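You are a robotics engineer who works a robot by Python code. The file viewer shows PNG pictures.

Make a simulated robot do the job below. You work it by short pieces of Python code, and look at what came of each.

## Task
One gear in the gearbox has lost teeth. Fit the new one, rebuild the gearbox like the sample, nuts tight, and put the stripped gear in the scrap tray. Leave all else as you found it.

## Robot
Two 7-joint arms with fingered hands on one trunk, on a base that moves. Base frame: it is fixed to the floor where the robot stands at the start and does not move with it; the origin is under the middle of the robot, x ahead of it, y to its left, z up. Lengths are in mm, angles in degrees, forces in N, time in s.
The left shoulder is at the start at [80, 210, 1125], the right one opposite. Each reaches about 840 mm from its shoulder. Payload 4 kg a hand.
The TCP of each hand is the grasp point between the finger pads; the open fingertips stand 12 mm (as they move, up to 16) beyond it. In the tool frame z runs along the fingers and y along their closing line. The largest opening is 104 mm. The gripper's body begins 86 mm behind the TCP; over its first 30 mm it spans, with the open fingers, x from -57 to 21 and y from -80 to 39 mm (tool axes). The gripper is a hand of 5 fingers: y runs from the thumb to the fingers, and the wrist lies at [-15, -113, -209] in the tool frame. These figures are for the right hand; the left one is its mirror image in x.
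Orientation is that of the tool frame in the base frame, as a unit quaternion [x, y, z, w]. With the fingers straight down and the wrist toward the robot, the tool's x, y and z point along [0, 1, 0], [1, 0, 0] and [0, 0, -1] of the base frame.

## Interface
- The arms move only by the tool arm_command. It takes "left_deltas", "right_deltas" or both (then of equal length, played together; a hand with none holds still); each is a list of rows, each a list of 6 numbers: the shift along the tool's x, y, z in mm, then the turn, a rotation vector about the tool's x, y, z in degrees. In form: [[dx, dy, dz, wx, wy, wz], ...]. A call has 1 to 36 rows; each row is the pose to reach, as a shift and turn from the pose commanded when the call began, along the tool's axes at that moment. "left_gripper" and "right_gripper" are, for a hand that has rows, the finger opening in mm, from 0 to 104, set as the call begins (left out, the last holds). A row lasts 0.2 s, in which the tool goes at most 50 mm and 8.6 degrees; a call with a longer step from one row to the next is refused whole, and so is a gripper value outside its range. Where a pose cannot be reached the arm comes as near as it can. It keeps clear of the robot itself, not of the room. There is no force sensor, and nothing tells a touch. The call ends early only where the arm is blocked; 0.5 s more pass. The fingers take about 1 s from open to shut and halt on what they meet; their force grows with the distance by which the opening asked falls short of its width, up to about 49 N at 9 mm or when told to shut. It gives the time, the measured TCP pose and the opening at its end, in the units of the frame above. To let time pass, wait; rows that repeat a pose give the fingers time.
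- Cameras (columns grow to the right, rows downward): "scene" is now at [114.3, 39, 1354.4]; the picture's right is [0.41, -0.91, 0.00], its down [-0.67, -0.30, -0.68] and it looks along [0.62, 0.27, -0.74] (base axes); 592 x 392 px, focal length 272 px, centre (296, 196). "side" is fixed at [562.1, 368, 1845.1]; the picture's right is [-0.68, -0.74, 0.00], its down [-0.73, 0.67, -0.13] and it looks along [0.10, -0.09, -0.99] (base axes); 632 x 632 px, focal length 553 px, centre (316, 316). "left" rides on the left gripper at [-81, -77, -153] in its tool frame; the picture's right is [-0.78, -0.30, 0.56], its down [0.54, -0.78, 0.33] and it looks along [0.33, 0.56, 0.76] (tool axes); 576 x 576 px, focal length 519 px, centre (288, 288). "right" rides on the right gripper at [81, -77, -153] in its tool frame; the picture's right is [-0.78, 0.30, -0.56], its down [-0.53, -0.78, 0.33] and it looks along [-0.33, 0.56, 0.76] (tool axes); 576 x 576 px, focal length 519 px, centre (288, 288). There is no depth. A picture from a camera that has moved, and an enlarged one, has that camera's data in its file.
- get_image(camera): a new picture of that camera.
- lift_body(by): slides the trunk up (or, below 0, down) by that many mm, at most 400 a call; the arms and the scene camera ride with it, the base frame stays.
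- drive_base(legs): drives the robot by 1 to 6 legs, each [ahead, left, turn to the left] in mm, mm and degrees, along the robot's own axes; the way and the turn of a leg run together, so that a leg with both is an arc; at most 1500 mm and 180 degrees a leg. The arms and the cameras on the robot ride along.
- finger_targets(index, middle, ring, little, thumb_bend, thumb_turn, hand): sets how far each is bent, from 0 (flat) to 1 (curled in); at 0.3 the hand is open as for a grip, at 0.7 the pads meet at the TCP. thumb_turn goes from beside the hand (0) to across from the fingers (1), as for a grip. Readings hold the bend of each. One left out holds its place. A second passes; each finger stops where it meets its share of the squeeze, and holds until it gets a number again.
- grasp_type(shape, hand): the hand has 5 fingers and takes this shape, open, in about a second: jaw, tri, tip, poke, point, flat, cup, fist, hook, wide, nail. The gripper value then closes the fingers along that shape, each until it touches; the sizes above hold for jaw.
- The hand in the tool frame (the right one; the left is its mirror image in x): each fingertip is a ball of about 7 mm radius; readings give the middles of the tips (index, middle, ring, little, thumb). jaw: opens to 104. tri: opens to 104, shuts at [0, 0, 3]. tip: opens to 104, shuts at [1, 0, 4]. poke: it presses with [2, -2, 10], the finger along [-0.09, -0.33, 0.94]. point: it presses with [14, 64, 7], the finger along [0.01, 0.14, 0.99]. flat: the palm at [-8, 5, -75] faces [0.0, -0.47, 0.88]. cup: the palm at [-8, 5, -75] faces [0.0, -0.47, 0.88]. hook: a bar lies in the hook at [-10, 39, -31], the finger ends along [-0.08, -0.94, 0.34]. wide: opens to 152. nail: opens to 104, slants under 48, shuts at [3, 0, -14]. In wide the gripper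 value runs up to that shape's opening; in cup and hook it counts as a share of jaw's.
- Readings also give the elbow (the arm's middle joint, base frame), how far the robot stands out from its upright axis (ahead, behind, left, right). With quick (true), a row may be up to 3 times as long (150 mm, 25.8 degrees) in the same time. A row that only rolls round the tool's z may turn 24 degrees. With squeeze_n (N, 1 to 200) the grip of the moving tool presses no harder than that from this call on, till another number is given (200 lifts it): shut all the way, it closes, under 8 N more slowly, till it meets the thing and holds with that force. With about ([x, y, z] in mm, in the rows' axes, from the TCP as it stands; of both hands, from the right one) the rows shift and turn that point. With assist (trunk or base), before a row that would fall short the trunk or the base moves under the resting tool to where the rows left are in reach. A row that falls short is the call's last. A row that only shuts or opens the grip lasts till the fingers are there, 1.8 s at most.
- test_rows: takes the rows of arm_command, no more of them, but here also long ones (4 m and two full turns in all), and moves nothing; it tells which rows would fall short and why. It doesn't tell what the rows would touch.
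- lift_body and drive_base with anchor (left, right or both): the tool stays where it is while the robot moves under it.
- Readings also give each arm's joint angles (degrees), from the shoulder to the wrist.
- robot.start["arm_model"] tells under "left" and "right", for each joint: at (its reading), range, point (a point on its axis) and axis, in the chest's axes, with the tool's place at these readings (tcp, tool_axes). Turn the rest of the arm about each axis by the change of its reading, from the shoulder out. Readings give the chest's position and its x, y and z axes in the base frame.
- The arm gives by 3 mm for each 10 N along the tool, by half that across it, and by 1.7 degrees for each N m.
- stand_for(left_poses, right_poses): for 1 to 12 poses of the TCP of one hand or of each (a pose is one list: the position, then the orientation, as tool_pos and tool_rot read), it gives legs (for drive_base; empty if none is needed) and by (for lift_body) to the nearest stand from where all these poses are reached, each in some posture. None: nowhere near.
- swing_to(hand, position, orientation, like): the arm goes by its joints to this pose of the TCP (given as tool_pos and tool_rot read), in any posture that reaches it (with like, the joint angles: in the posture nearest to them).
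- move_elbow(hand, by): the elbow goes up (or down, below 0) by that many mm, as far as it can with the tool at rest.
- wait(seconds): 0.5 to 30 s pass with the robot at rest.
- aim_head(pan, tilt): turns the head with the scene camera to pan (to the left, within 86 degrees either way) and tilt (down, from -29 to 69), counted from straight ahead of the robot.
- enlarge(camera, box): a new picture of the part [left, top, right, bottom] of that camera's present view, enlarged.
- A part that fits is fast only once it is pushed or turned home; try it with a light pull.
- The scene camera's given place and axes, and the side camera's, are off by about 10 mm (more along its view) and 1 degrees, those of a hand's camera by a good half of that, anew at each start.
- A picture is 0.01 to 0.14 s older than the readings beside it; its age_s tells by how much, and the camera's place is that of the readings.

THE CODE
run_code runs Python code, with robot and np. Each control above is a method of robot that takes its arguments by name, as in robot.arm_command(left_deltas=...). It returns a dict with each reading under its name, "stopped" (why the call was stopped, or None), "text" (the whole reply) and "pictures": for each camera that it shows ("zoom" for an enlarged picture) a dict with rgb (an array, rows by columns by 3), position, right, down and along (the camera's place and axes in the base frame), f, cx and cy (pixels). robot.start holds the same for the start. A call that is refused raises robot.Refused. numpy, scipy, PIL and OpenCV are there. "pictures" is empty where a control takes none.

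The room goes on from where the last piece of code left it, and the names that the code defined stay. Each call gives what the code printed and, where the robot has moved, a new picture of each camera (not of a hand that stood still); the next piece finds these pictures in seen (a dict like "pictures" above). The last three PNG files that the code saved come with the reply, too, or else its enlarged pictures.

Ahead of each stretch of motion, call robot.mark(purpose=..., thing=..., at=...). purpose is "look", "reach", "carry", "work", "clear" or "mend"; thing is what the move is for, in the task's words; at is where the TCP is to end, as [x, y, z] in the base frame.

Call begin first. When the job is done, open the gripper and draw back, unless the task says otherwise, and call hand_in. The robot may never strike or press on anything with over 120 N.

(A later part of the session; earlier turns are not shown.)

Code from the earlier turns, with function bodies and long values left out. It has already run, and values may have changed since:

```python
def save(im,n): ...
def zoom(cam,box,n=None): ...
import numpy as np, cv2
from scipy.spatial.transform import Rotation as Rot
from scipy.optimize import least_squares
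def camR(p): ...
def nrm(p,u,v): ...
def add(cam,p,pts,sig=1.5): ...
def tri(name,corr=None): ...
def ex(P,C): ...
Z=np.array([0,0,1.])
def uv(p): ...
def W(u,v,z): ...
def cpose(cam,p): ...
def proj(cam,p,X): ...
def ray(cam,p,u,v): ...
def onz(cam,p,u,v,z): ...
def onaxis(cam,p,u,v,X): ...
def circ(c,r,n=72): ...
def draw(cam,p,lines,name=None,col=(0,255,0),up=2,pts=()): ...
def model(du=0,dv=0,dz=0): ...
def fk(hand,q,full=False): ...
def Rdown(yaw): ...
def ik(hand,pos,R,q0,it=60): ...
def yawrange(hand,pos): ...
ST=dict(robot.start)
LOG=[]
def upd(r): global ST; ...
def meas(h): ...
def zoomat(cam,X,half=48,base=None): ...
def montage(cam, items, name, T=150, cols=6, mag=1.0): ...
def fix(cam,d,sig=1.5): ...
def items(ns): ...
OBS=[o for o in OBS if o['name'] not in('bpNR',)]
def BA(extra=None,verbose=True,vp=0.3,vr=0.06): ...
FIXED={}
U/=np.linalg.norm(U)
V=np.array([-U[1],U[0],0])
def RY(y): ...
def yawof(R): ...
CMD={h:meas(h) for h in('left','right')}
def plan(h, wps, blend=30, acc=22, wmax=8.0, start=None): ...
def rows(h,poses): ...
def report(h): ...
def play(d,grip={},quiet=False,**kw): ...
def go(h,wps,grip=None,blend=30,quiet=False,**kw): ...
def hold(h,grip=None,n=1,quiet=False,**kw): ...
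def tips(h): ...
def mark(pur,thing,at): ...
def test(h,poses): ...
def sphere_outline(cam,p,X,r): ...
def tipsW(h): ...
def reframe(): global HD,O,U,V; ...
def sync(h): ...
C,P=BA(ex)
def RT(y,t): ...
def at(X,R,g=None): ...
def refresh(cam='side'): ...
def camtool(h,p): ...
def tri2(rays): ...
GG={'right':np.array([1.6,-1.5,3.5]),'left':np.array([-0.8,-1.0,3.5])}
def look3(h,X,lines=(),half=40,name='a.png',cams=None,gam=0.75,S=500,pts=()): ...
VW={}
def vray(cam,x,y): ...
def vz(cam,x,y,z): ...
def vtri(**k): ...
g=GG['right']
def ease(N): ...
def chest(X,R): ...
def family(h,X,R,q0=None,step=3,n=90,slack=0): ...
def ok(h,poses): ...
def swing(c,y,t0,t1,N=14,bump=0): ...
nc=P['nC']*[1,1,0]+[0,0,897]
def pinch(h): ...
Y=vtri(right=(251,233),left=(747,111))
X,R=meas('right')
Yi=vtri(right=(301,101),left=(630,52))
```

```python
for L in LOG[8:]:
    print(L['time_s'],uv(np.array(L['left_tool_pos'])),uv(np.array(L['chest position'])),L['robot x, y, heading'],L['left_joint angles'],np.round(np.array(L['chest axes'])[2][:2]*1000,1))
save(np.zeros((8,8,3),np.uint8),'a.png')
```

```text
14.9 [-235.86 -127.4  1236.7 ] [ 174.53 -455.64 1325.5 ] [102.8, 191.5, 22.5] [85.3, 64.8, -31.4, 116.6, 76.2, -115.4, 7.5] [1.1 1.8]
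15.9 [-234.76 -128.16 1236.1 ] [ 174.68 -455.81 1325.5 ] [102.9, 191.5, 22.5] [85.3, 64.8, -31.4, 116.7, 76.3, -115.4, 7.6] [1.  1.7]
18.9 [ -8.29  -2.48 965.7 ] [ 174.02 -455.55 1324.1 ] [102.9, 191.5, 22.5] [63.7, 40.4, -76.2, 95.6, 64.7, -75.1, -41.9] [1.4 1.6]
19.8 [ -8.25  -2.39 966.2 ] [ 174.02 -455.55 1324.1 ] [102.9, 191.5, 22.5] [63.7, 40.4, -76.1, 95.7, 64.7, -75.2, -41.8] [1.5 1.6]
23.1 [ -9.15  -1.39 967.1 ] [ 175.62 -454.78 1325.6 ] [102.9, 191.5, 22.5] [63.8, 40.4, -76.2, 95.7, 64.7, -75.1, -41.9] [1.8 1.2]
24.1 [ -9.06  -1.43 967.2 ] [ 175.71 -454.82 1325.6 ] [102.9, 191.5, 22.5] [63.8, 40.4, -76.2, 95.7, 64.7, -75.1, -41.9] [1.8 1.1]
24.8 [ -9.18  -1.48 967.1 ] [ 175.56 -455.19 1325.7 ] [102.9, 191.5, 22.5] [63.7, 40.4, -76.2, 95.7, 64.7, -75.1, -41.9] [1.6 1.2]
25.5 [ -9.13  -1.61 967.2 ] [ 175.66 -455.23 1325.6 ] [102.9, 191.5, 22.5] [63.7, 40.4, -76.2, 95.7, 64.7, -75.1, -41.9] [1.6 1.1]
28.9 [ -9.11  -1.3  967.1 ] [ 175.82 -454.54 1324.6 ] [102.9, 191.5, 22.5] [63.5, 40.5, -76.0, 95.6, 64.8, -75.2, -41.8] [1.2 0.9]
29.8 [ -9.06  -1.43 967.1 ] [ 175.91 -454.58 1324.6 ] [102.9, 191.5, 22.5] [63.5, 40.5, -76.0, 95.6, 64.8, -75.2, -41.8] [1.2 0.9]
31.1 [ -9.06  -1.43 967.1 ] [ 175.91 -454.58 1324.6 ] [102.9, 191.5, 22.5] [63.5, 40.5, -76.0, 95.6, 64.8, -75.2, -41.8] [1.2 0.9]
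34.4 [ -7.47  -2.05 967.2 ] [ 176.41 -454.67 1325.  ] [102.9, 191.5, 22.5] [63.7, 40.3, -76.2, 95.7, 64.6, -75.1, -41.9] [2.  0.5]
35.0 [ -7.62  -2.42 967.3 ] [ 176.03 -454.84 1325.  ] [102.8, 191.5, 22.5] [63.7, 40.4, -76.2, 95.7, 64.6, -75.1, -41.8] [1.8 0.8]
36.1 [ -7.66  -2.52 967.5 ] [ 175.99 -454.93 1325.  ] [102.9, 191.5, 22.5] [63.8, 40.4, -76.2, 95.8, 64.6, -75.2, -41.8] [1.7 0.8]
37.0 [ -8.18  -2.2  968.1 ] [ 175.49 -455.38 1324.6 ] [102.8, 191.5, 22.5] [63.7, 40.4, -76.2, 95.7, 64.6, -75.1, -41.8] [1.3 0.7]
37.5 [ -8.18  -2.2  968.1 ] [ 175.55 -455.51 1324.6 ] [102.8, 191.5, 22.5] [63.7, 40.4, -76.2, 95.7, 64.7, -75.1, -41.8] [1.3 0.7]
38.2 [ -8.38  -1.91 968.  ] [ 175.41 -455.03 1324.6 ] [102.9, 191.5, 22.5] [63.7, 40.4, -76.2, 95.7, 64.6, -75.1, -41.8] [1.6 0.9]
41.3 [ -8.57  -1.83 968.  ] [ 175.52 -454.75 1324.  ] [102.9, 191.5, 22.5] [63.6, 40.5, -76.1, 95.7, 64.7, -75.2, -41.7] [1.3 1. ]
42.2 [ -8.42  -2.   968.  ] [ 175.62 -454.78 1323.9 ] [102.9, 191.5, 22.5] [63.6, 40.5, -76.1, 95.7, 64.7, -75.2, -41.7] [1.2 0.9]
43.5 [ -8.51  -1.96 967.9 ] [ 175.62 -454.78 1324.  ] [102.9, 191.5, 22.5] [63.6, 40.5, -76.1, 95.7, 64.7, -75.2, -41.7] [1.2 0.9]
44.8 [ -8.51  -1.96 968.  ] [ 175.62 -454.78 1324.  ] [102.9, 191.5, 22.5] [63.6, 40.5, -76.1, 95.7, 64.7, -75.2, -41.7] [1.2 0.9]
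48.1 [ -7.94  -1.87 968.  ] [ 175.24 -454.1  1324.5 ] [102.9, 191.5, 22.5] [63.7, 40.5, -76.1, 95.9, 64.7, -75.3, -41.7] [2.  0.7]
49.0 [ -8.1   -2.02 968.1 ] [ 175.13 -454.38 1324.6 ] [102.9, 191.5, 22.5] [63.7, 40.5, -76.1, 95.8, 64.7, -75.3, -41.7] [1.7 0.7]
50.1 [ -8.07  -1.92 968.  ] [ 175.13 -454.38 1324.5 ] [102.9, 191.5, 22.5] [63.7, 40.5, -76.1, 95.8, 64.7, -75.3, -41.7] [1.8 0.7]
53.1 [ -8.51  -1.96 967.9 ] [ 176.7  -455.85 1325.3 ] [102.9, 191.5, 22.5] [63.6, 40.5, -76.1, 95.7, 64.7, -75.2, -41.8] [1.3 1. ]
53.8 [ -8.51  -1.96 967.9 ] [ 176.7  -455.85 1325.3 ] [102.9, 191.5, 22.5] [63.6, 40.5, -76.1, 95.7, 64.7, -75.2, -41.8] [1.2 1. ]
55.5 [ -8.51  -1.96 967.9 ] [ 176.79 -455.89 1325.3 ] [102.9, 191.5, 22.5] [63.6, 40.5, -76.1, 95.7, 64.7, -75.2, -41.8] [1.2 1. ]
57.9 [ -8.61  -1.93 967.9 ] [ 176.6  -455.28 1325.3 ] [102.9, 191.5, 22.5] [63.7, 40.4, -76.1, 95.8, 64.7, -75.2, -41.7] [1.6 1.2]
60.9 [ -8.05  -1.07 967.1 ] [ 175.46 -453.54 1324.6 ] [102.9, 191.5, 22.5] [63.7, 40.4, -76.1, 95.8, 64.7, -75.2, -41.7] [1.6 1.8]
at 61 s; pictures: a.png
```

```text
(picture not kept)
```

```python
TIPOBS=[]
def addtip(cam,p,X,uvp,sig_mm=0.6):
    TIPOBS.append(dict(cam=cam,q=camR(p).T@(X-np.array(p['position'])),xy=nrm(p,*uvp),sig=sig_mm))
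for o in OBS:
    if o['name'] in FIXED: TIPOBS.append(dict(cam=o['cam'],q=o['R'].T@(FIXED[o['name']]-o['pos']),xy=o['xy'],sig=0.6))
OBS=[o for o in OBS if o['name'] not in FIXED]; FIXED={}
def vpix(cam,x,y):
    p,up,x0,off=VW[cam]; return p,((x-off+x0)/up,y/up)
T_=tipsW('right')
p,px=vpix('right',301,101); addtip('right',p,T_[0],px)
p,px=vpix('right',199,393); addtip('right',p,T_[2],px,0.9)
fix('right',dict(nB=(-24,-19),nC=(-25,-37),sR=(-25,-38),new=(-17,-4),motor1=(-15,-4),pcb_hole=(-13,-3)),2)
fix('left',dict(nA=(4,-1),nB=(6,-5),nC=(9,-7),sR=(7,-6),S_nC=(3,-10)),2)
def BA(extra=None,verbose=True,vp=0.6,vr=0.1):
    cnt={}
    for o in OBS: cnt.setdefault(o['name'],set()).add((o['cam'],tuple(np.round(o['pos']/20))))
    names=[n for n in cnt if len(cnt[n])>1]
    cams=['scene','side','left','right']
    pri=np.array([[6,6,10,.7,.7,.7],[6,6,10,.7,.7,.7],[3.5,3.5,5,.4,.4,.4],[3.5,3.5,5,.4,.4,.4]])
    idx={n:i for i,n in enumerate(names)}
    obs=[o for o in OBS if o['name'] in idx]
    views={}
    for o in obs: views.setdefault((o['cam'],)+tuple(np.round(o['pos'],1)),len(views))
    vi=np.array([views[(o['cam'],)+tuple(np.round(o['pos'],1))] for o in obs]); ci=np.array([cams.index(o['cam']) for o in obs]); pi=np.array([idx[o['name']] for o in obs])
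    pos=np.array([o['pos'] for o in obs]);RR=np.array([o['R'] for o in obs]);xy=np.array([o['xy'] for o in obs]);sg=np.array([o['sig'] for o in obs])
    nv=len(views);N=len(names)
    x0=np.r_[np.concatenate([C[c] for c in cams]),np.zeros(6*nv),np.concatenate([(P[n] if n in P else tri(n,C)) for n in names])]
    vs=np.array([[vp]*3+[vr]*3]*nv)
    for k,i in views.items():
        if k[0]=='side': vs[i]*=0.01
    tq=np.array([t['q'] for t in TIPOBS]);tc=np.array([cams.index(t['cam']) for t in TIPOBS]);txy=np.array([t['xy'] for t in TIPOBS]);ts=np.array([t['sig'] for t in TIPOBS])
    def f(x):
        Cc=x[:24].reshape(4,6);Vv=x[24:24+6*nv].reshape(nv,6);Pp=x[24+6*nv:].reshape(N,3)
        c=Cc[ci]+Vv[vi]
        q=np.einsum('nji,nj->ni',RR,Pp[pi]-pos)-c[:,:3]
        q=Rot.from_rotvec(-np.radians(c[:,3:])).apply(q)
        q2=Rot.from_rotvec(-np.radians(Cc[tc,3:])).apply(tq-Cc[tc,:3])
        r=[((q[:,:2]/q[:,2:]-xy)/sg[:,None]).ravel(),((q2[:,:2]-txy*q2[:,2:])/ts[:,None]).ravel(),(Cc/pri).ravel(),(Vv/vs).ravel()]
        if extra: r.append(np.array(extra({n:Pp[i] for n,i in idx.items()},None)))
        return np.concatenate(r)
    s=least_squares(f,x0,loss='soft_l1',f_scale=2,x_scale='jac',max_nfev=30)
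    x=s.x; Cn={c:x[6*i:6*i+6] for i,c in enumerate(cams)}; Pn=dict(P); Pn.update({n:x[24+6*nv+3*i:27+6*nv+3*i] for n,i in idx.items()})
    sd=np.sqrt(np.diag(np.linalg.pinv(s.jac.T@s.jac)))
    if verbose:
        for i,c in enumerate(cams): print(c,Cn[c],'+-',sd[6*i:6*i+6])
        r=s.fun[:2*len(obs)].reshape(-1,2)
        print('rms',round(np.sqrt((r**2).mean()),2),[(o['cam'],o['name'],np.round(e,1)) for o,e in zip(obs,r) if np.abs(e).max()>3],'sd nB',sd[24+6*nv+3*idx['nB']:][:3])
        print('tips',s.fun[2*len(obs):2*len(obs)+2*len(TIPOBS)]*np.repeat(ts,2))
        Vv=x[24:24+6*nv].reshape(nv,6)
        if verbose>1:
            for k,i in views.items(): print(k[0],Vv[i])
    return Cn,Pn
def ex(P,C):
    r=[]
    for a,b in [('nA','nB'),('nB','nC'),('sB','sG'),('sG','sO'),('S_nA','S_nB'),('S_nB','S_nC'),('S_sB','S_sG'),('S_sG','S_sO'),('h1','h5'),('h1','h2'),('h1','h3'),('trFL','trNL'),('trNL','trNR'),('trNR','trFR'),('pcbc1','pcbc2')]:
        r.append((P[a][2]-P[b][2])/0.3)
    return r
Pold=dict(P)
C,P=BA(ex,2)
for n in ['nA','nB','nC','crank','sR','knob','sB','h1','new']: print(n,uv(P[n]),uv(P[n])-uv(Pold[n]))
save(np.zeros((8,8,3),np.uint8),'a.png')
```

```text
scene [-4.04 -2.61  5.06  0.3  -0.3   0.76] +- [1.42 1.32 1.44 0.12 0.12 0.11]
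side [  4.16 -10.46  -6.89  -0.17  -0.46   0.36] +- [3.45 2.78 1.82 0.16 0.2  0.12]
left [ 1.57 -1.58 -6.27  0.45  0.16 -0.14] +- [0.56 0.74 1.01 0.15 0.1  0.11]
right [ 2.15  1.43  7.64 -0.34 -0.14  0.2 ] +- [0.52 0.45 0.91 0.1  0.12 0.1 ]
rms 0.52 [] sd nB [0.51 0.42 0.77]
tips [-0.18 -0.9  -1.07 -0.43  0.69  0.1  -0.61  0.16  0.81  0.36  0.31  1.63]
left [ 0.26 -0.43  0.15 -0.01  0.06  0.04]
side [ 0. -0. -0. -0. -0.  0.]
scene [-0.07  0.06 -0.09  0.    0.01  0.01]
right [ 0.13 -0.07 -0.06  0.05  0.05 -0.03]
right [ 0.25  0.21 -0.1  -0.06 -0.04 -0.  ]
scene [ 0.03  0.1  -0.11  0.02 -0.02  0.  ]
left [-0.01  0.08  0.02 -0.03 -0.01  0.  ]
right [-0.63 -0.52  1.01  0.02 -0.04  0.06]
scene [ 0.01 -0.18  0.22 -0.01  0.01  0.  ]
left [ 0.01  0.12 -0.41  0.11 -0.02  0.01]
right [ 0.18 -0.26  0.54 -0.01  0.02  0.02]
right [-0.25  0.36 -0.27 -0.05  0.01 -0.07]
right [ 0.52  0.59 -0.8   0.    0.02  0.03]
left [-0.28 -0.1   0.15 -0.02 -0.04 -0.07]
nA [-40.04  -0.22 899.97] [-0.04 -0.22 -0.37]
nB [212.14  36.55 899.95] [ 0.15  0.52 -0.4 ]
nC [212.5  -35.55 899.88] [ 0.45  0.47 -0.28]
crank [  0.25   0.29 907.45] [ 0.07 -0.11 -0.26]
sR [176.23   0.9  901.67] [ 0.23  0.6  -0.33]
knob [103.42   0.58 907.08] [ 0.21  0.06 -0.09]
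sB [ 38.42  -0.15 892.69] [ 0.15 -0.11 -0.18]
h1 [ 60.86 145.1  836.66] [-0.37  0.4  -0.59]
new [519.06 118.35 839.49] [ 0.57  1.57 -0.9 ]
at 61 s; pictures: a.png
```

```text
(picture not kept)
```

```python
reframe(); GG['right']=np.array([0.6,-0.7,3.5]); g=GG['right']
def vW(cam,x,y,z):
    o,d=vray(cam,x,y); return o+d*(z-o[2])/d[2]
Y=vW('right',251,233,900); off=(Y-pinch('right')); print(off@np.array([U,V,Z]).T)
def roll(h,deg,step=15,dz=0,grip=None,quiet=False,**kw):
    gg=GG[h]; N=max(1,int(np.ceil(abs(deg)/step*1.08)))
    x=np.arange(1,N+1)/N; a=x if N<4 else np.cumsum(np.r_[0.6,np.ones(N-2),0.6])/(N-0.8)
    rw=[[0,0,float(-dz*k),0,0,float(-deg*k)] for k in a]
    args={h+'_deltas':rw}
    if grip is not None: args[h+'_gripper']=float(grip)
    r=upd(robot.arm_command(about=[float(gg[0]),float(gg[1]),0.0],**args,**kw))
    X,R=CMD[h]; c=X+R@gg-R[:,2]*dz; Rn=R@Rot.from_rotvec([0,0,np.radians(-deg)]).as_matrix()
    CMD[h]=(c-Rn@gg,Rn) if not r['stopped'] else meas(h)
    if not quiet or r['stopped']: report(h)
    return r
def nudge(h,d,v=4,R=None,**kw): return go(h,[(CMD[h][0]+np.array(d,float),CMD[h][1] if R is None else R,v)],**kw)
off[2]=-1.5
r=nudge('right',off,quiet=True)
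r=hold('right',0,squeeze_n=20); print(tips('right'))
look3('right',nc,name='a.png',cams=['right','left'],S=400)
mark('work','unscrew the near right nut',CMD['right'][0])
r=roll('right',45,step=10); print(tips('right'))
look3('right',nc,name='b.png',cams=['right','left'],S=400)
```

```text
[-0.93  1.64  1.71]
right t 63.2 uvz [216.81 -35.2  898.9 ] yaw -45.5 err [ 3.55 -0.25 -1.1 ] [ 0.12 -0.56 -0.31] w 12.7
[[  0.8   9.9   2.7]
 [ -8.7  -3.9 -53. ]
 [ -3.5 -15.    2. ]]
right t 64.7 uvz [224.31 -29.57 898.3 ] yaw -1.1 err [11.38  4.75 -1.7 ] [ 0.35 -0.73 -0.96] w 3.5
[[  1.7   1.4   2.2]
 [ -8.8  -2.2 -58.1]
 [ -4.3   6.9  -4.7]]
at 65 s; pictures: scene, right, side, a.png, b.png
```

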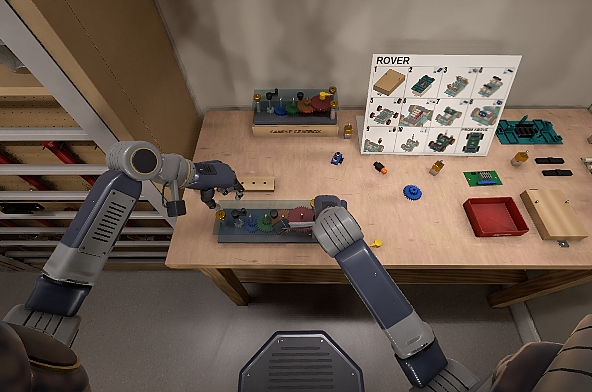

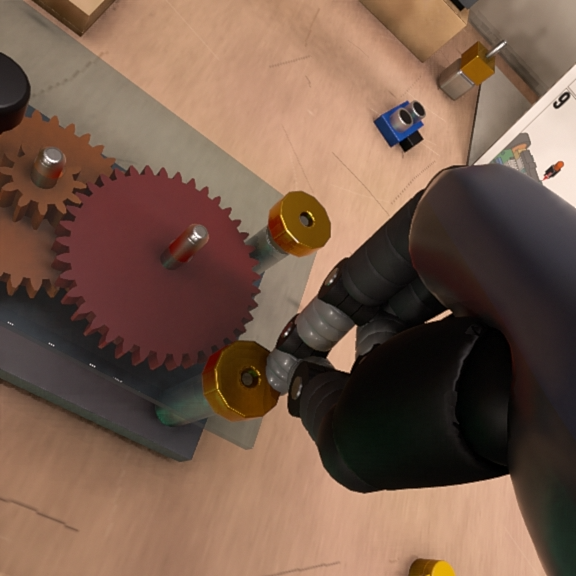

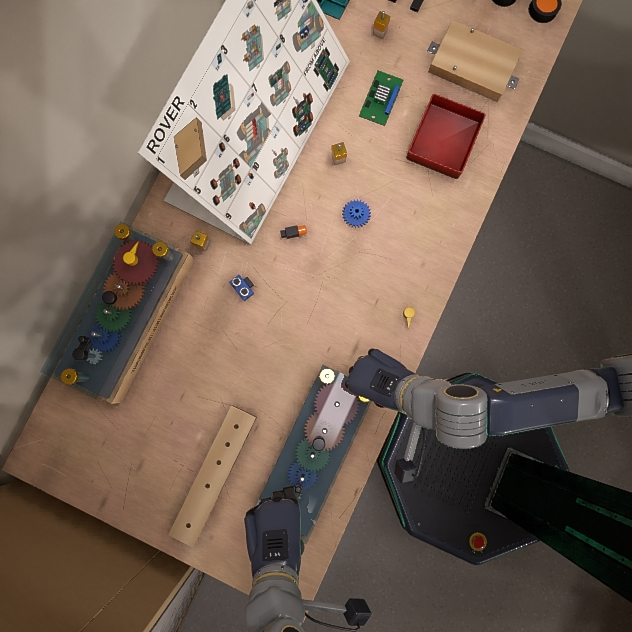

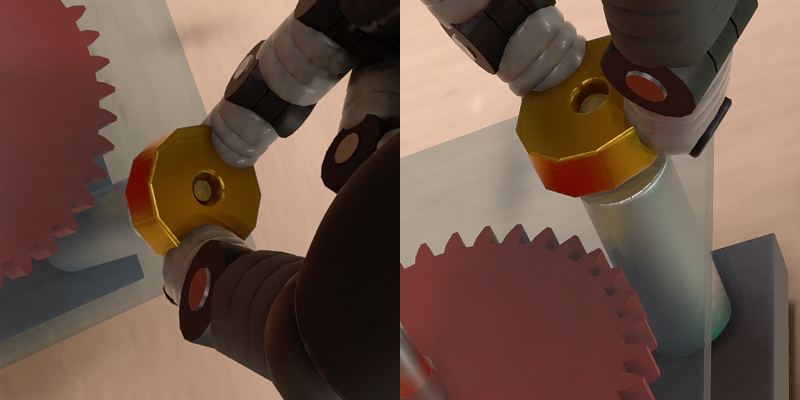

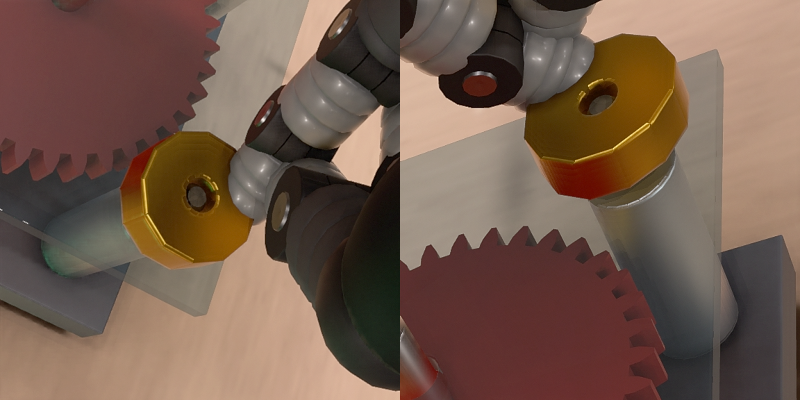

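```python
T_=tipsW('right')
look3('right',P['nC'],[sphere_outline('left',seen['left'],x,7) for x in T_[[0,2]]]+[circ(P['nC'],12.3)],name='a.png',cams=['left','right'],half=28,S=700,gam=0.6)
print([uv(x) for x in T_],ST['right_bend'],ST['robot x, y, heading'],uv(np.array(ST['chest position'])))
print(LOG[-2]['right_tool_pos'],LOG[-3]['right_tool_pos'],uv(np.array(LOG[-3]['right_tool_pos'])),uv(CMD['right'][0]))
print(ST['text'])
```

```text
[array([222.67, -28.13, 896.09]), array([232.32, -32.3 , 956.49]), array([228.69, -22.79, 903.1 ])] [0.72, 1.0, 1.0, 1.0, 0.73, 1.0] [103.0, 191.5, 22.5] [ 177.23 -453.94 1324.1 ]
[509.3, 306.8, 898.9] [507.3, 312.2, 899.6] [211.05 -35.07 899.6 ] [212.93 -34.33 900.  ]
time_s: 64.7
left_tool_pos: [459.1, 526.3, 967.4]
left_tool_rot: [0.9, 0.436, -0.001, -0.001]
left_gripper_width: 36.1
left_shape: tip
left_bend: [0.55, 0.93, 0.95, 0.96, 0.57, 1.0]
left_fingertips: [[-0.1, 26.0, 4.3], [9.1, -3.5, -46.6], [24.9, -6.4, -54.3], [36.2, -6.9, -61.5], [0.4, -27.2, 3.0]]
left_joint angles: [63.8, 40.4, -76.2, 96.0, 64.6, -75.3, -41.7]
left_elbow: [86.4, 606.9, 1094.1]
right_tool_pos: [517.3, 301.9, 898.3]
right_tool_rot: [0.57, 0.822, -0.001, 0.007]
right_gripper_width: 3.5
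right_shape: tip
right_bend: [0.72, 1.0, 1.0, 1.0, 0.73, 1.0]
right_fingertips: [[1.7, 1.4, 2.2], [-8.8, -2.2, -58.1], [-24.4, -3.1, -65.7], [-36.2, -5.2, -70.5], [-4.3, 6.9, -4.7]]
right_joint angles: [-36.8, 0.4, 3.9, 101.9, -22.2, -71.7, 35.9]
right_elbow: [244.7, 11.1, 1026.0]
right joints allow a turn about the tool's z of: [170.0, -230.0]
trunk travel left (down, up): [-699.0, 141.0]
robot x, y, heading: [103.0, 191.5, 22.5]
stands out: [525.0, 270.0, 461.0, 303.0]
chest position: [105.5, 189.1, 1324.1]
chest axes: [[0.9234, 0.3838, -0.0033], [-0.3838, 0.9234, 0.0018], [0.0038, -0.0004, 1.0]]
head pan, tilt: [-0.1, 58.0]
at 65 s; pictures: a.png
```

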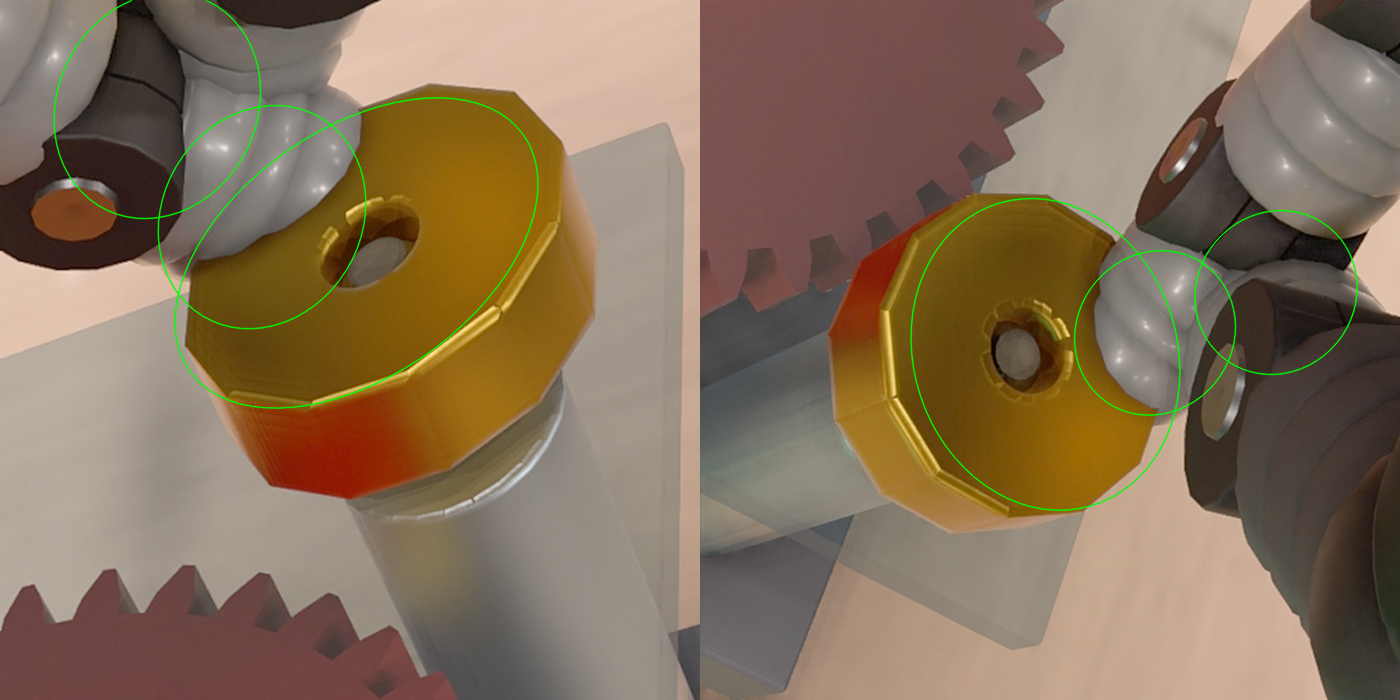

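```python
cen=vW('left',371,247,900)
def ang(Y,c): d=uv(Y)-uv(c); return round(np.degrees(np.arctan2(d[1],d[0]))%30,1),round(np.hypot(d[0],d[1]),1)
print('now',[ang(vW('left',*q,899.5),cen) for q in [(312,403),(412,373),(500,309),(557,226)]])
p0=dict(robot.start['pictures']['left']); p0.update(f=518.7*3.6,cx=(288-320)*3.6,cy=(288-80)*3.6)
c0=onz('left',p0,386,237,900); print('start',[ang(onz('left',p0,*q,899.5),c0) for q in [(360,291),(397,284),(427,259)]])
mark('mend','near right nut',CMD['right'][0])
d=meas('right')[0]-CMD['right'][0]; d[2]=0
r=nudge('right',d*1.3+[0,0,1],v=6,grip=42)
r=hold('right',n=2)
print(tips('right'))
look3('right',P['nC'],name='a.png',cams=['left','right'],half=40,S=500)
```

```text
now [(np.float64(11.6), np.float64(11.9)), (np.float64(14.1), np.float64(12.0)), (np.float64(14.5), np.float64(12.3)), (np.float64(14.6), np.float64(12.6))]
start [(np.float64(14.0), np.float64(11.6)), (np.float64(21.3), np.float64(11.2)), (np.float64(28.5), np.float64(10.6))]
right t 65.9 uvz [230.32 -25.83 900.3 ] yaw -0.4 err [ 2.59  2.32 -0.7 ] [ 0.38 -0.16 -0.2 ] w 42.7
right t 66.4 uvz [230.41 -25.86 900.5 ] yaw -0.4 err [ 2.69  2.29 -0.5 ] [ 0.38 -0.16 -0.2 ] w 41.9
[[ -0.3  29.1   4.5]
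 [ -9.7  -4.4 -47.4]
 [ -0.1 -29.8   3.3]]
at 66 s; pictures: scene, right, side, a.png
```

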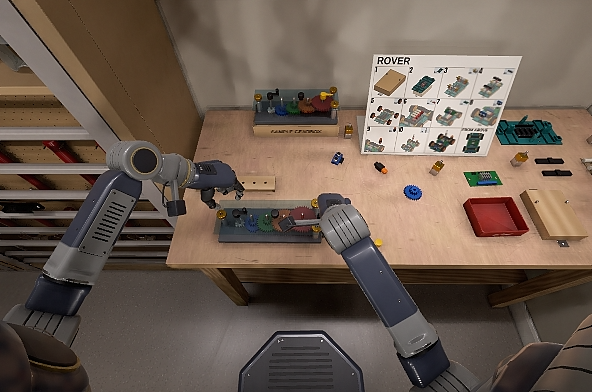

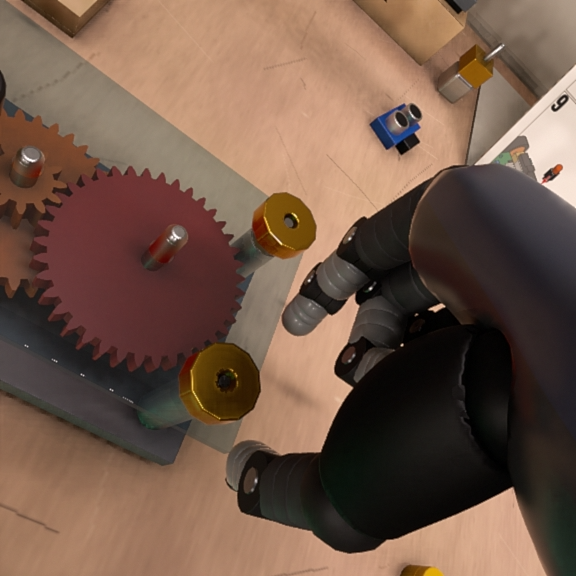

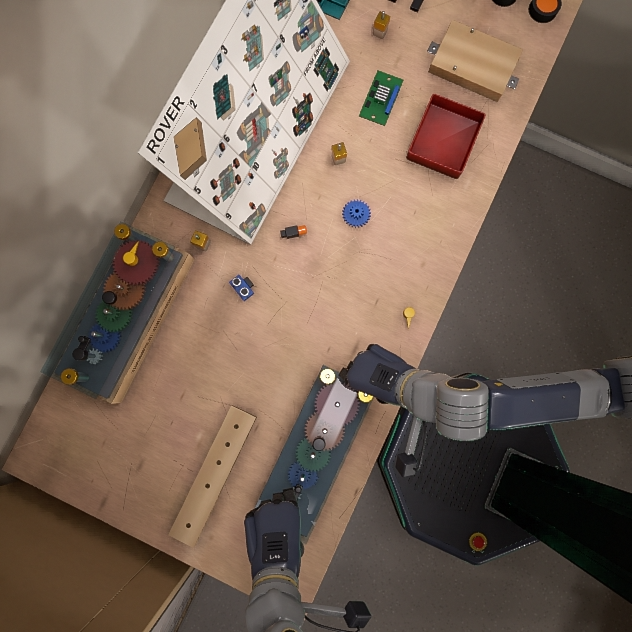

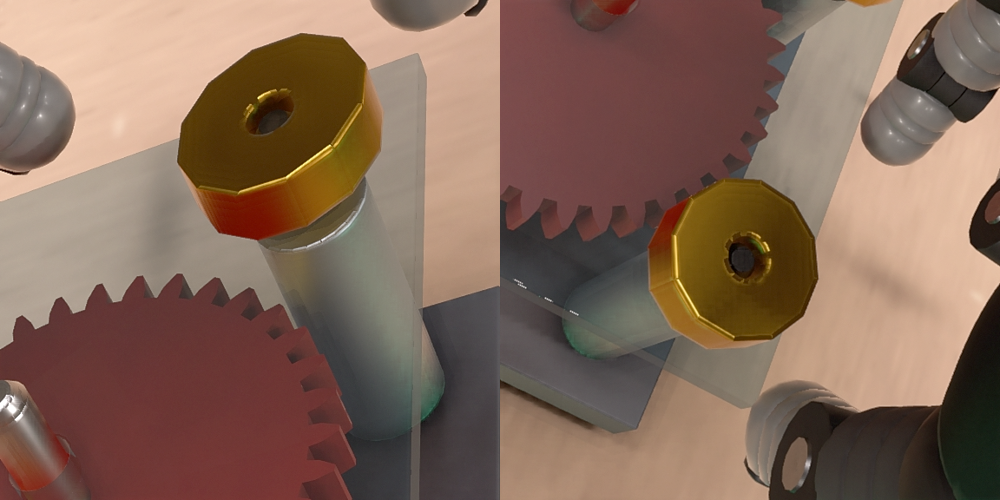

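```python
montage('side',items(['nB','sR','knob','sG','h1','h3']),'a.png',T=200,cols=6,mag=2)
montage('left',items(['nA','nB','nC','sR','sB','S_nC']),'b.png',T=200,cols=6)
montage('right',items(['nB','nC','sR','sO','motor1']),'c.png',T=200,cols=6)
```

```text
at 66 s; pictures: a.png, b.png, c.png
```

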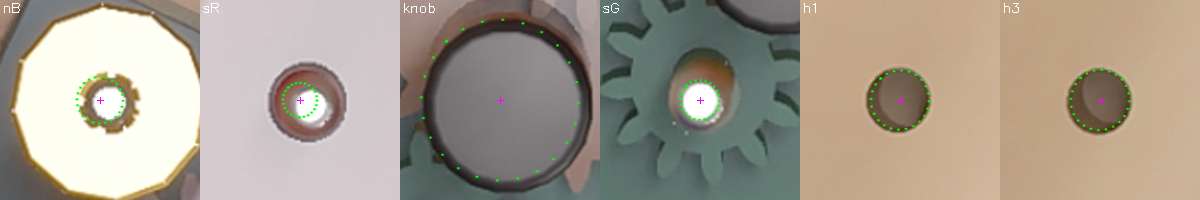

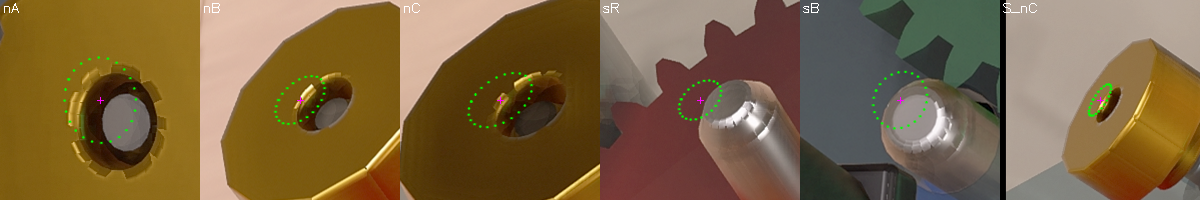

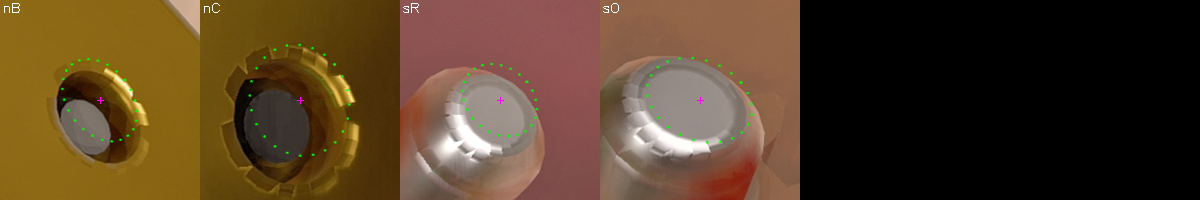

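```python
for n in ['nA','nB','nC','crank','ptr','knob','sB','sG','sO','sR','handle']: P[n]=P[n]-1.4*V
OBS=[o for o in OBS]  # old gearbox observations stay only for the camera fit
reframe(); nc=P['nC']*[1,1,0]+[0,0,896.5]
Y=vW('right',748,260,900); off=Y-pinch('right'); off[2]=896.3-pinch('right')[2]; print(off@np.array([U,V,Z]).T)
mark('reach','near right nut',nc)
r=nudge('right',off,v=8,grip=33)
look3('right',P['nC'],name='a.png',cams=['left','right'],half=35,S=500,pts=[pinch('right')*[1,1,0]+[0,0,900]])
```

```text
[-17.28 -11.19  -0.69]
right t 67.5 uvz [211.8  -37.73 898.9 ] yaw -0.4 err [ 1.36  0.21 -1.41] [ 0.38 -0.16 -0.2 ] w 32.2
at 67 s; pictures: scene, right, side, a.png
```

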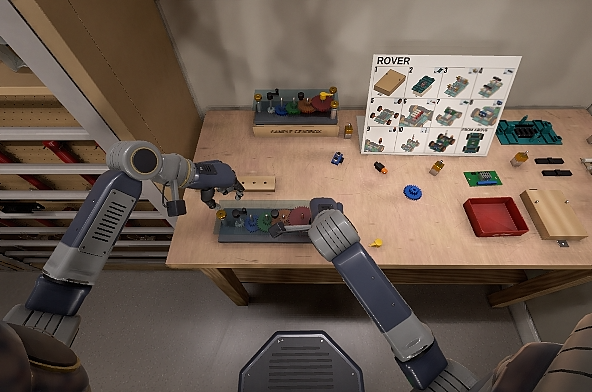

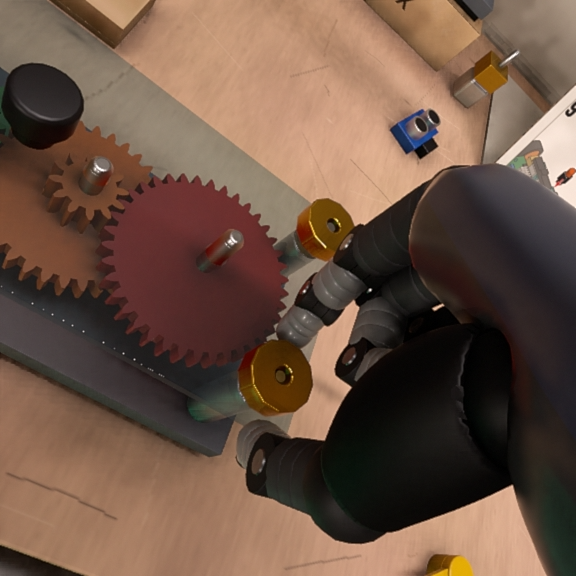

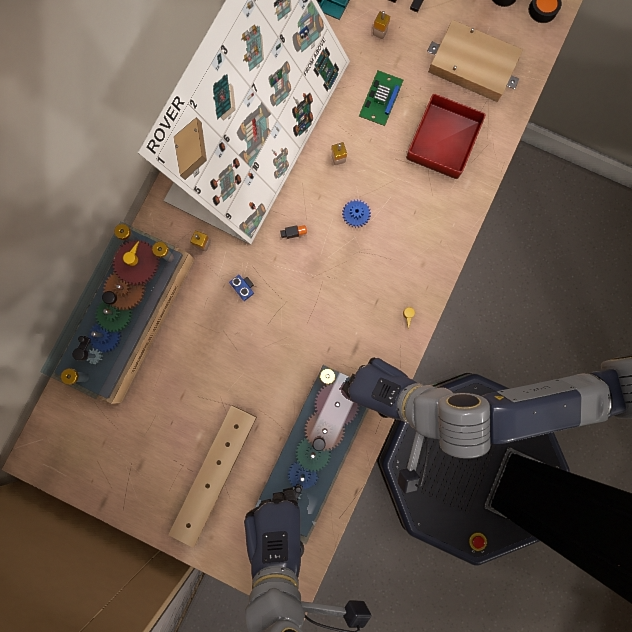

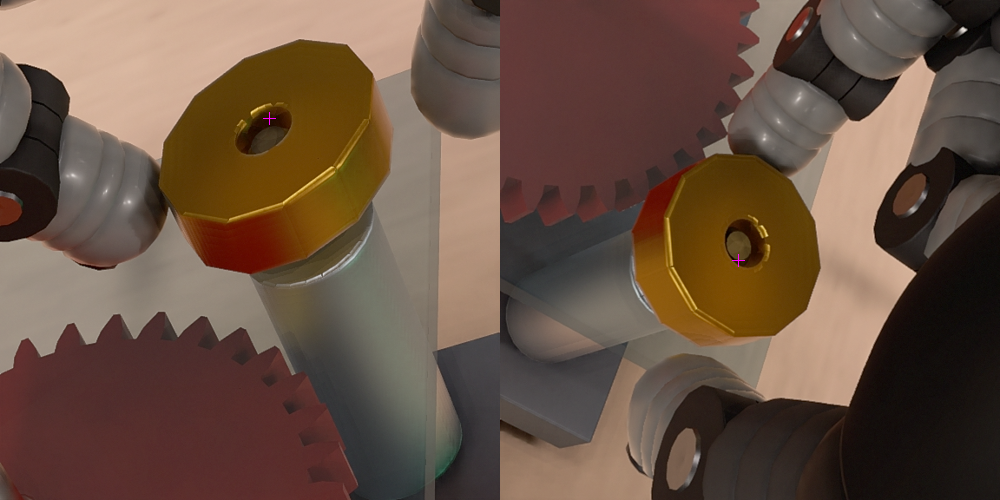

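```python
Y=vW('right',745,243,900); off=Y-pinch('right'); off[2]=0; print(off@np.array([U,V,Z]).T)
r=nudge('right',off,v=4,grip=0,squeeze_n=7.9,quiet=True)
r=hold('right',0); print(tips('right'))
look3('right',P['nC'],name='a.png',cams=['left','right'],half=35,S=400,pts=[pinch('right')*[1,1,0]+[0,0,900]])
if ST['right_gripper_width']>15 and abs(tips('right')[2][0])<2:
    mark('work','unscrew the near right nut',CMD['right'][0])
    r=roll('right',45,step=12); print(tips('right'))
    look3('right',P['nC'],name='b.png',cams=['left','right'],half=35,S=400,pts=[pinch('right')*[1,1,0]+[0,0,900]])
```

```text
[0.04 2.73 0.  ]
right t 68.9 uvz [212.24 -33.93 899.5 ] yaw -0.5 err [ 1.76  1.28 -0.81] [ 0.29 -0.22 -0.3 ] w 21.4
[[  0.5  16.2   4.2]
 [ -8.1  -4.6 -52.5]
 [  0.3 -17.8   3.1]]
right t 70.3 uvz [210.75 -33.87 900.4 ] yaw 44.7 err [0.94 1.11 0.09] [ 0.    0.   -0.14] w 20.5
[[  0.5  16.2   4.2]
 [ -8.4  -3.  -57.8]
 [  0.3 -17.8   3.1]]
at 70 s; pictures: scene, right, side, a.png, b.png
```

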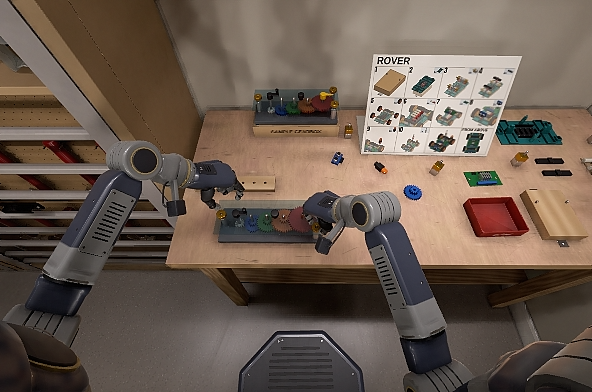

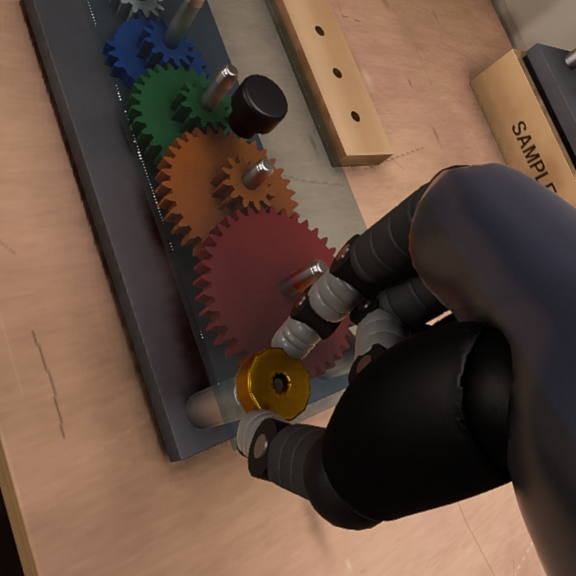

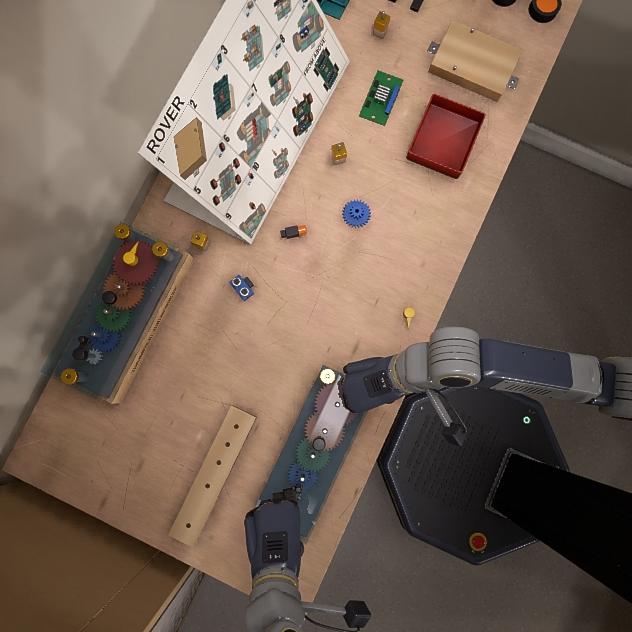

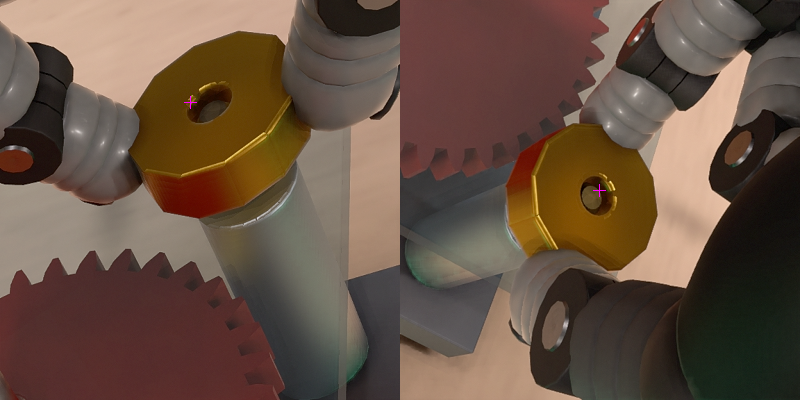

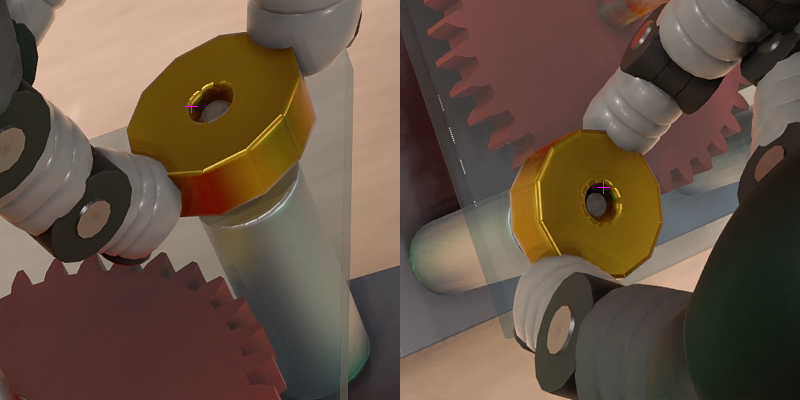

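```python
pa=zoomat('left',P['nC']-[0,0,8],48)
r=roll('right',135,step=16); print(tips('right'),ST['right_joint angles'])
print([l for l in ST['text'].split('\n') if 'allow' in l])
pb=zoomat('left',P['nC']-[0,0,8],48)
save(np.hstack([(255*(x['rgb']/255.)**0.7).astype(np.uint8) for x in(pa,pb)]),'a.png')
look3('right',P['nC'],name='b.png',cams=['right','scene'],half=35,S=400,pts=[pinch('right')*[1,1,0]+[0,0,900]])
```

```text
right t 72.8 uvz [210.61 -35.86 900.8 ] yaw 179.9 err [1.33 0.74 0.49] [ 0.03 -0.25  0.02] w 20.3
[[  1.   16.3   4. ]
 [ -8.4  -3.  -57.8]
 [  0.3 -17.8   3.1]] [-2.7, 47.8, -46.7, 48.6, 56.1, -115.4, -138.4]
["right joints allow a turn about the tool's z of: [250.0, -50.0]"]
at 73 s; pictures: scene, right, side, a.png, b.png
```

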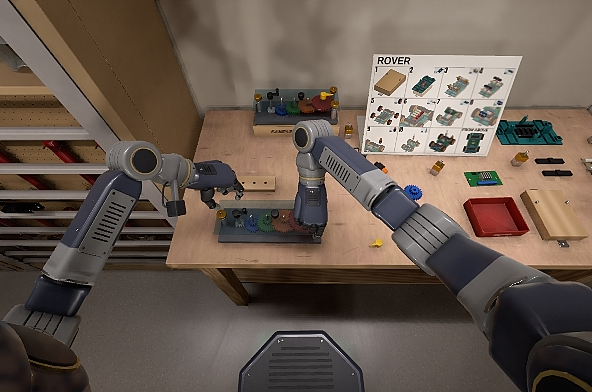

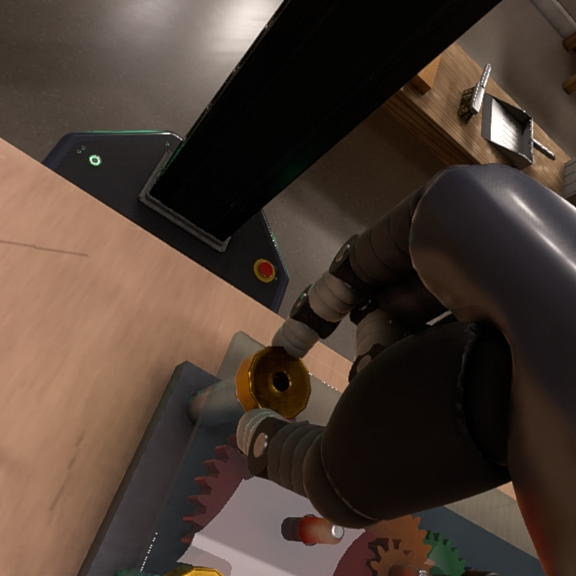

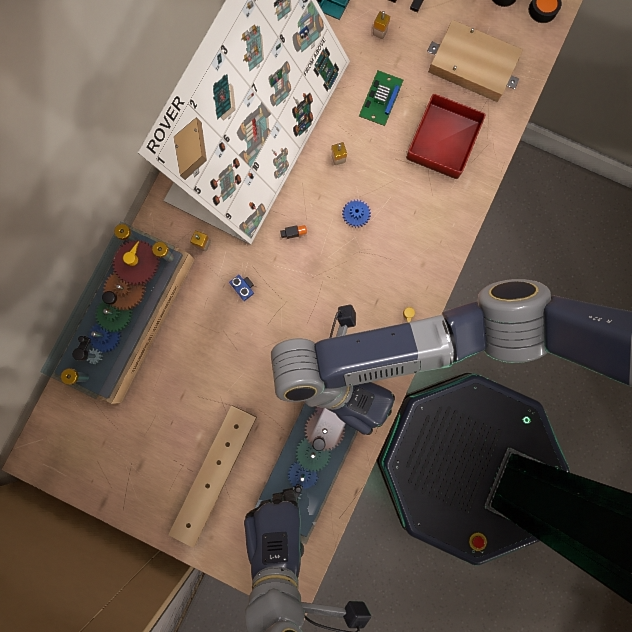

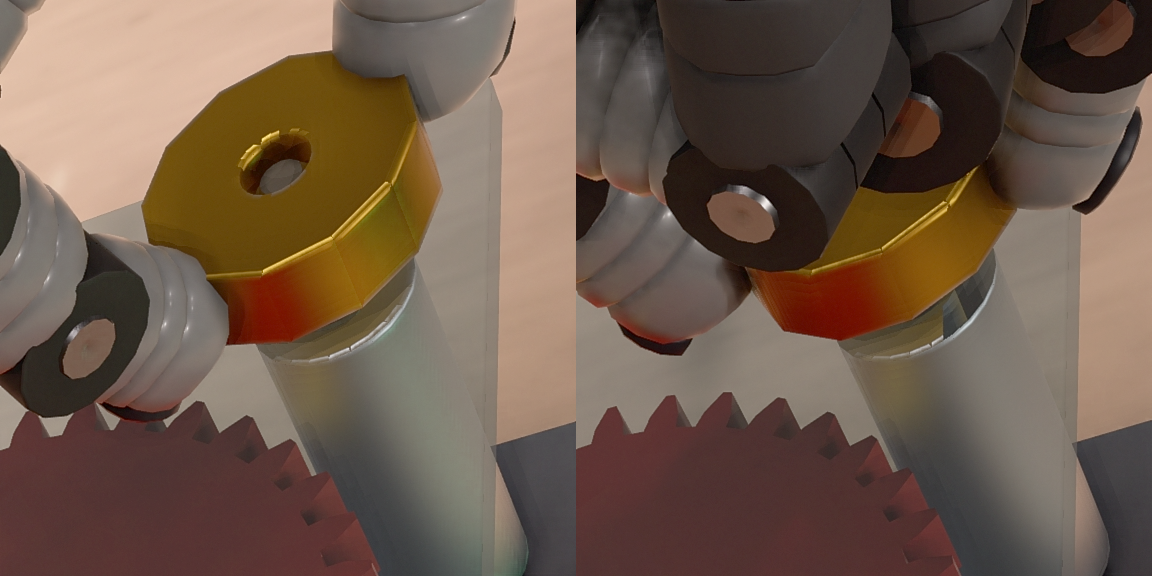

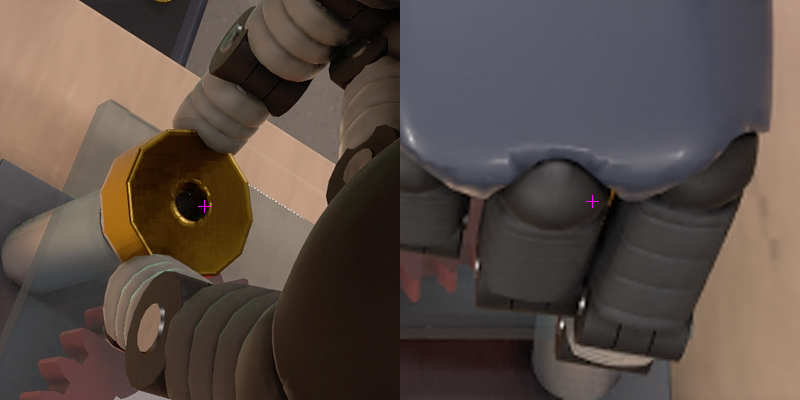

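```python
def stroke(h,deg,grip,step=18,dz=0,quiet=True,wait=True,**kw):
    gg=GG[h]; N=max(4,int(np.ceil(abs(deg)/step+0.8)))
    a=np.cumsum(np.r_[0.6,np.ones(N-2),0.6])/(N-0.8)
    rw=([[0.0]*6] if wait else [])+[[0,0,float(-dz*k),0,0,float(-deg*k)] for k in a]
    args={h+'_deltas':rw}
    if grip is not None: args[h+'_gripper']=float(grip)
    r=upd(robot.arm_command(about=[float(gg[0]),float(gg[1]),0.0],**args,**kw))
    X,R=CMD[h]; c=X+R@gg-R[:,2]*dz; Rn=R@Rot.from_rotvec([0,0,np.radians(-deg)]).as_matrix()
    CMD[h]=(c-Rn@gg,Rn)
    short=abs((yawof(meas(h)[1])-yawof(Rn)+180)%360-180)>3
    if r['stopped'] or short: print('SHORT/STOP',r['text'][:300]); report(h); sync(h); return False
    if not quiet: report(h)
    return True
def gam(p,g=0.7): return (255*(p['rgb']/255.)**g).astype(np.uint8)
mark('work','unscrew the near right nut',CMD['right'][0])
ims=[]
okk=stroke('right',-225,33,step=22,quiet=False); ims.append(gam(zoomat('left',P['nC']-[0,0,8],48)))
look3('right',P['nC'],name='b.png',cams=['right'],half=35,S=400,pts=[pinch('right')*[1,1,0]+[0,0,900.5]])
print(ST['right_joint angles'])
save(np.hstack(ims),'a.png')
```

```text
right t 76.7 uvz [210.29 -35.84 898.8 ] yaw -45.3 err [-0.51 -0.01 -1.51] [ 0.45  0.09 -0.16] w 32.9
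[-14.5, 16.7, -36.9, 87.7, -28.0, -103.4, 90.2]
at 77 s; pictures: scene, right, side, b.png, a.png
```

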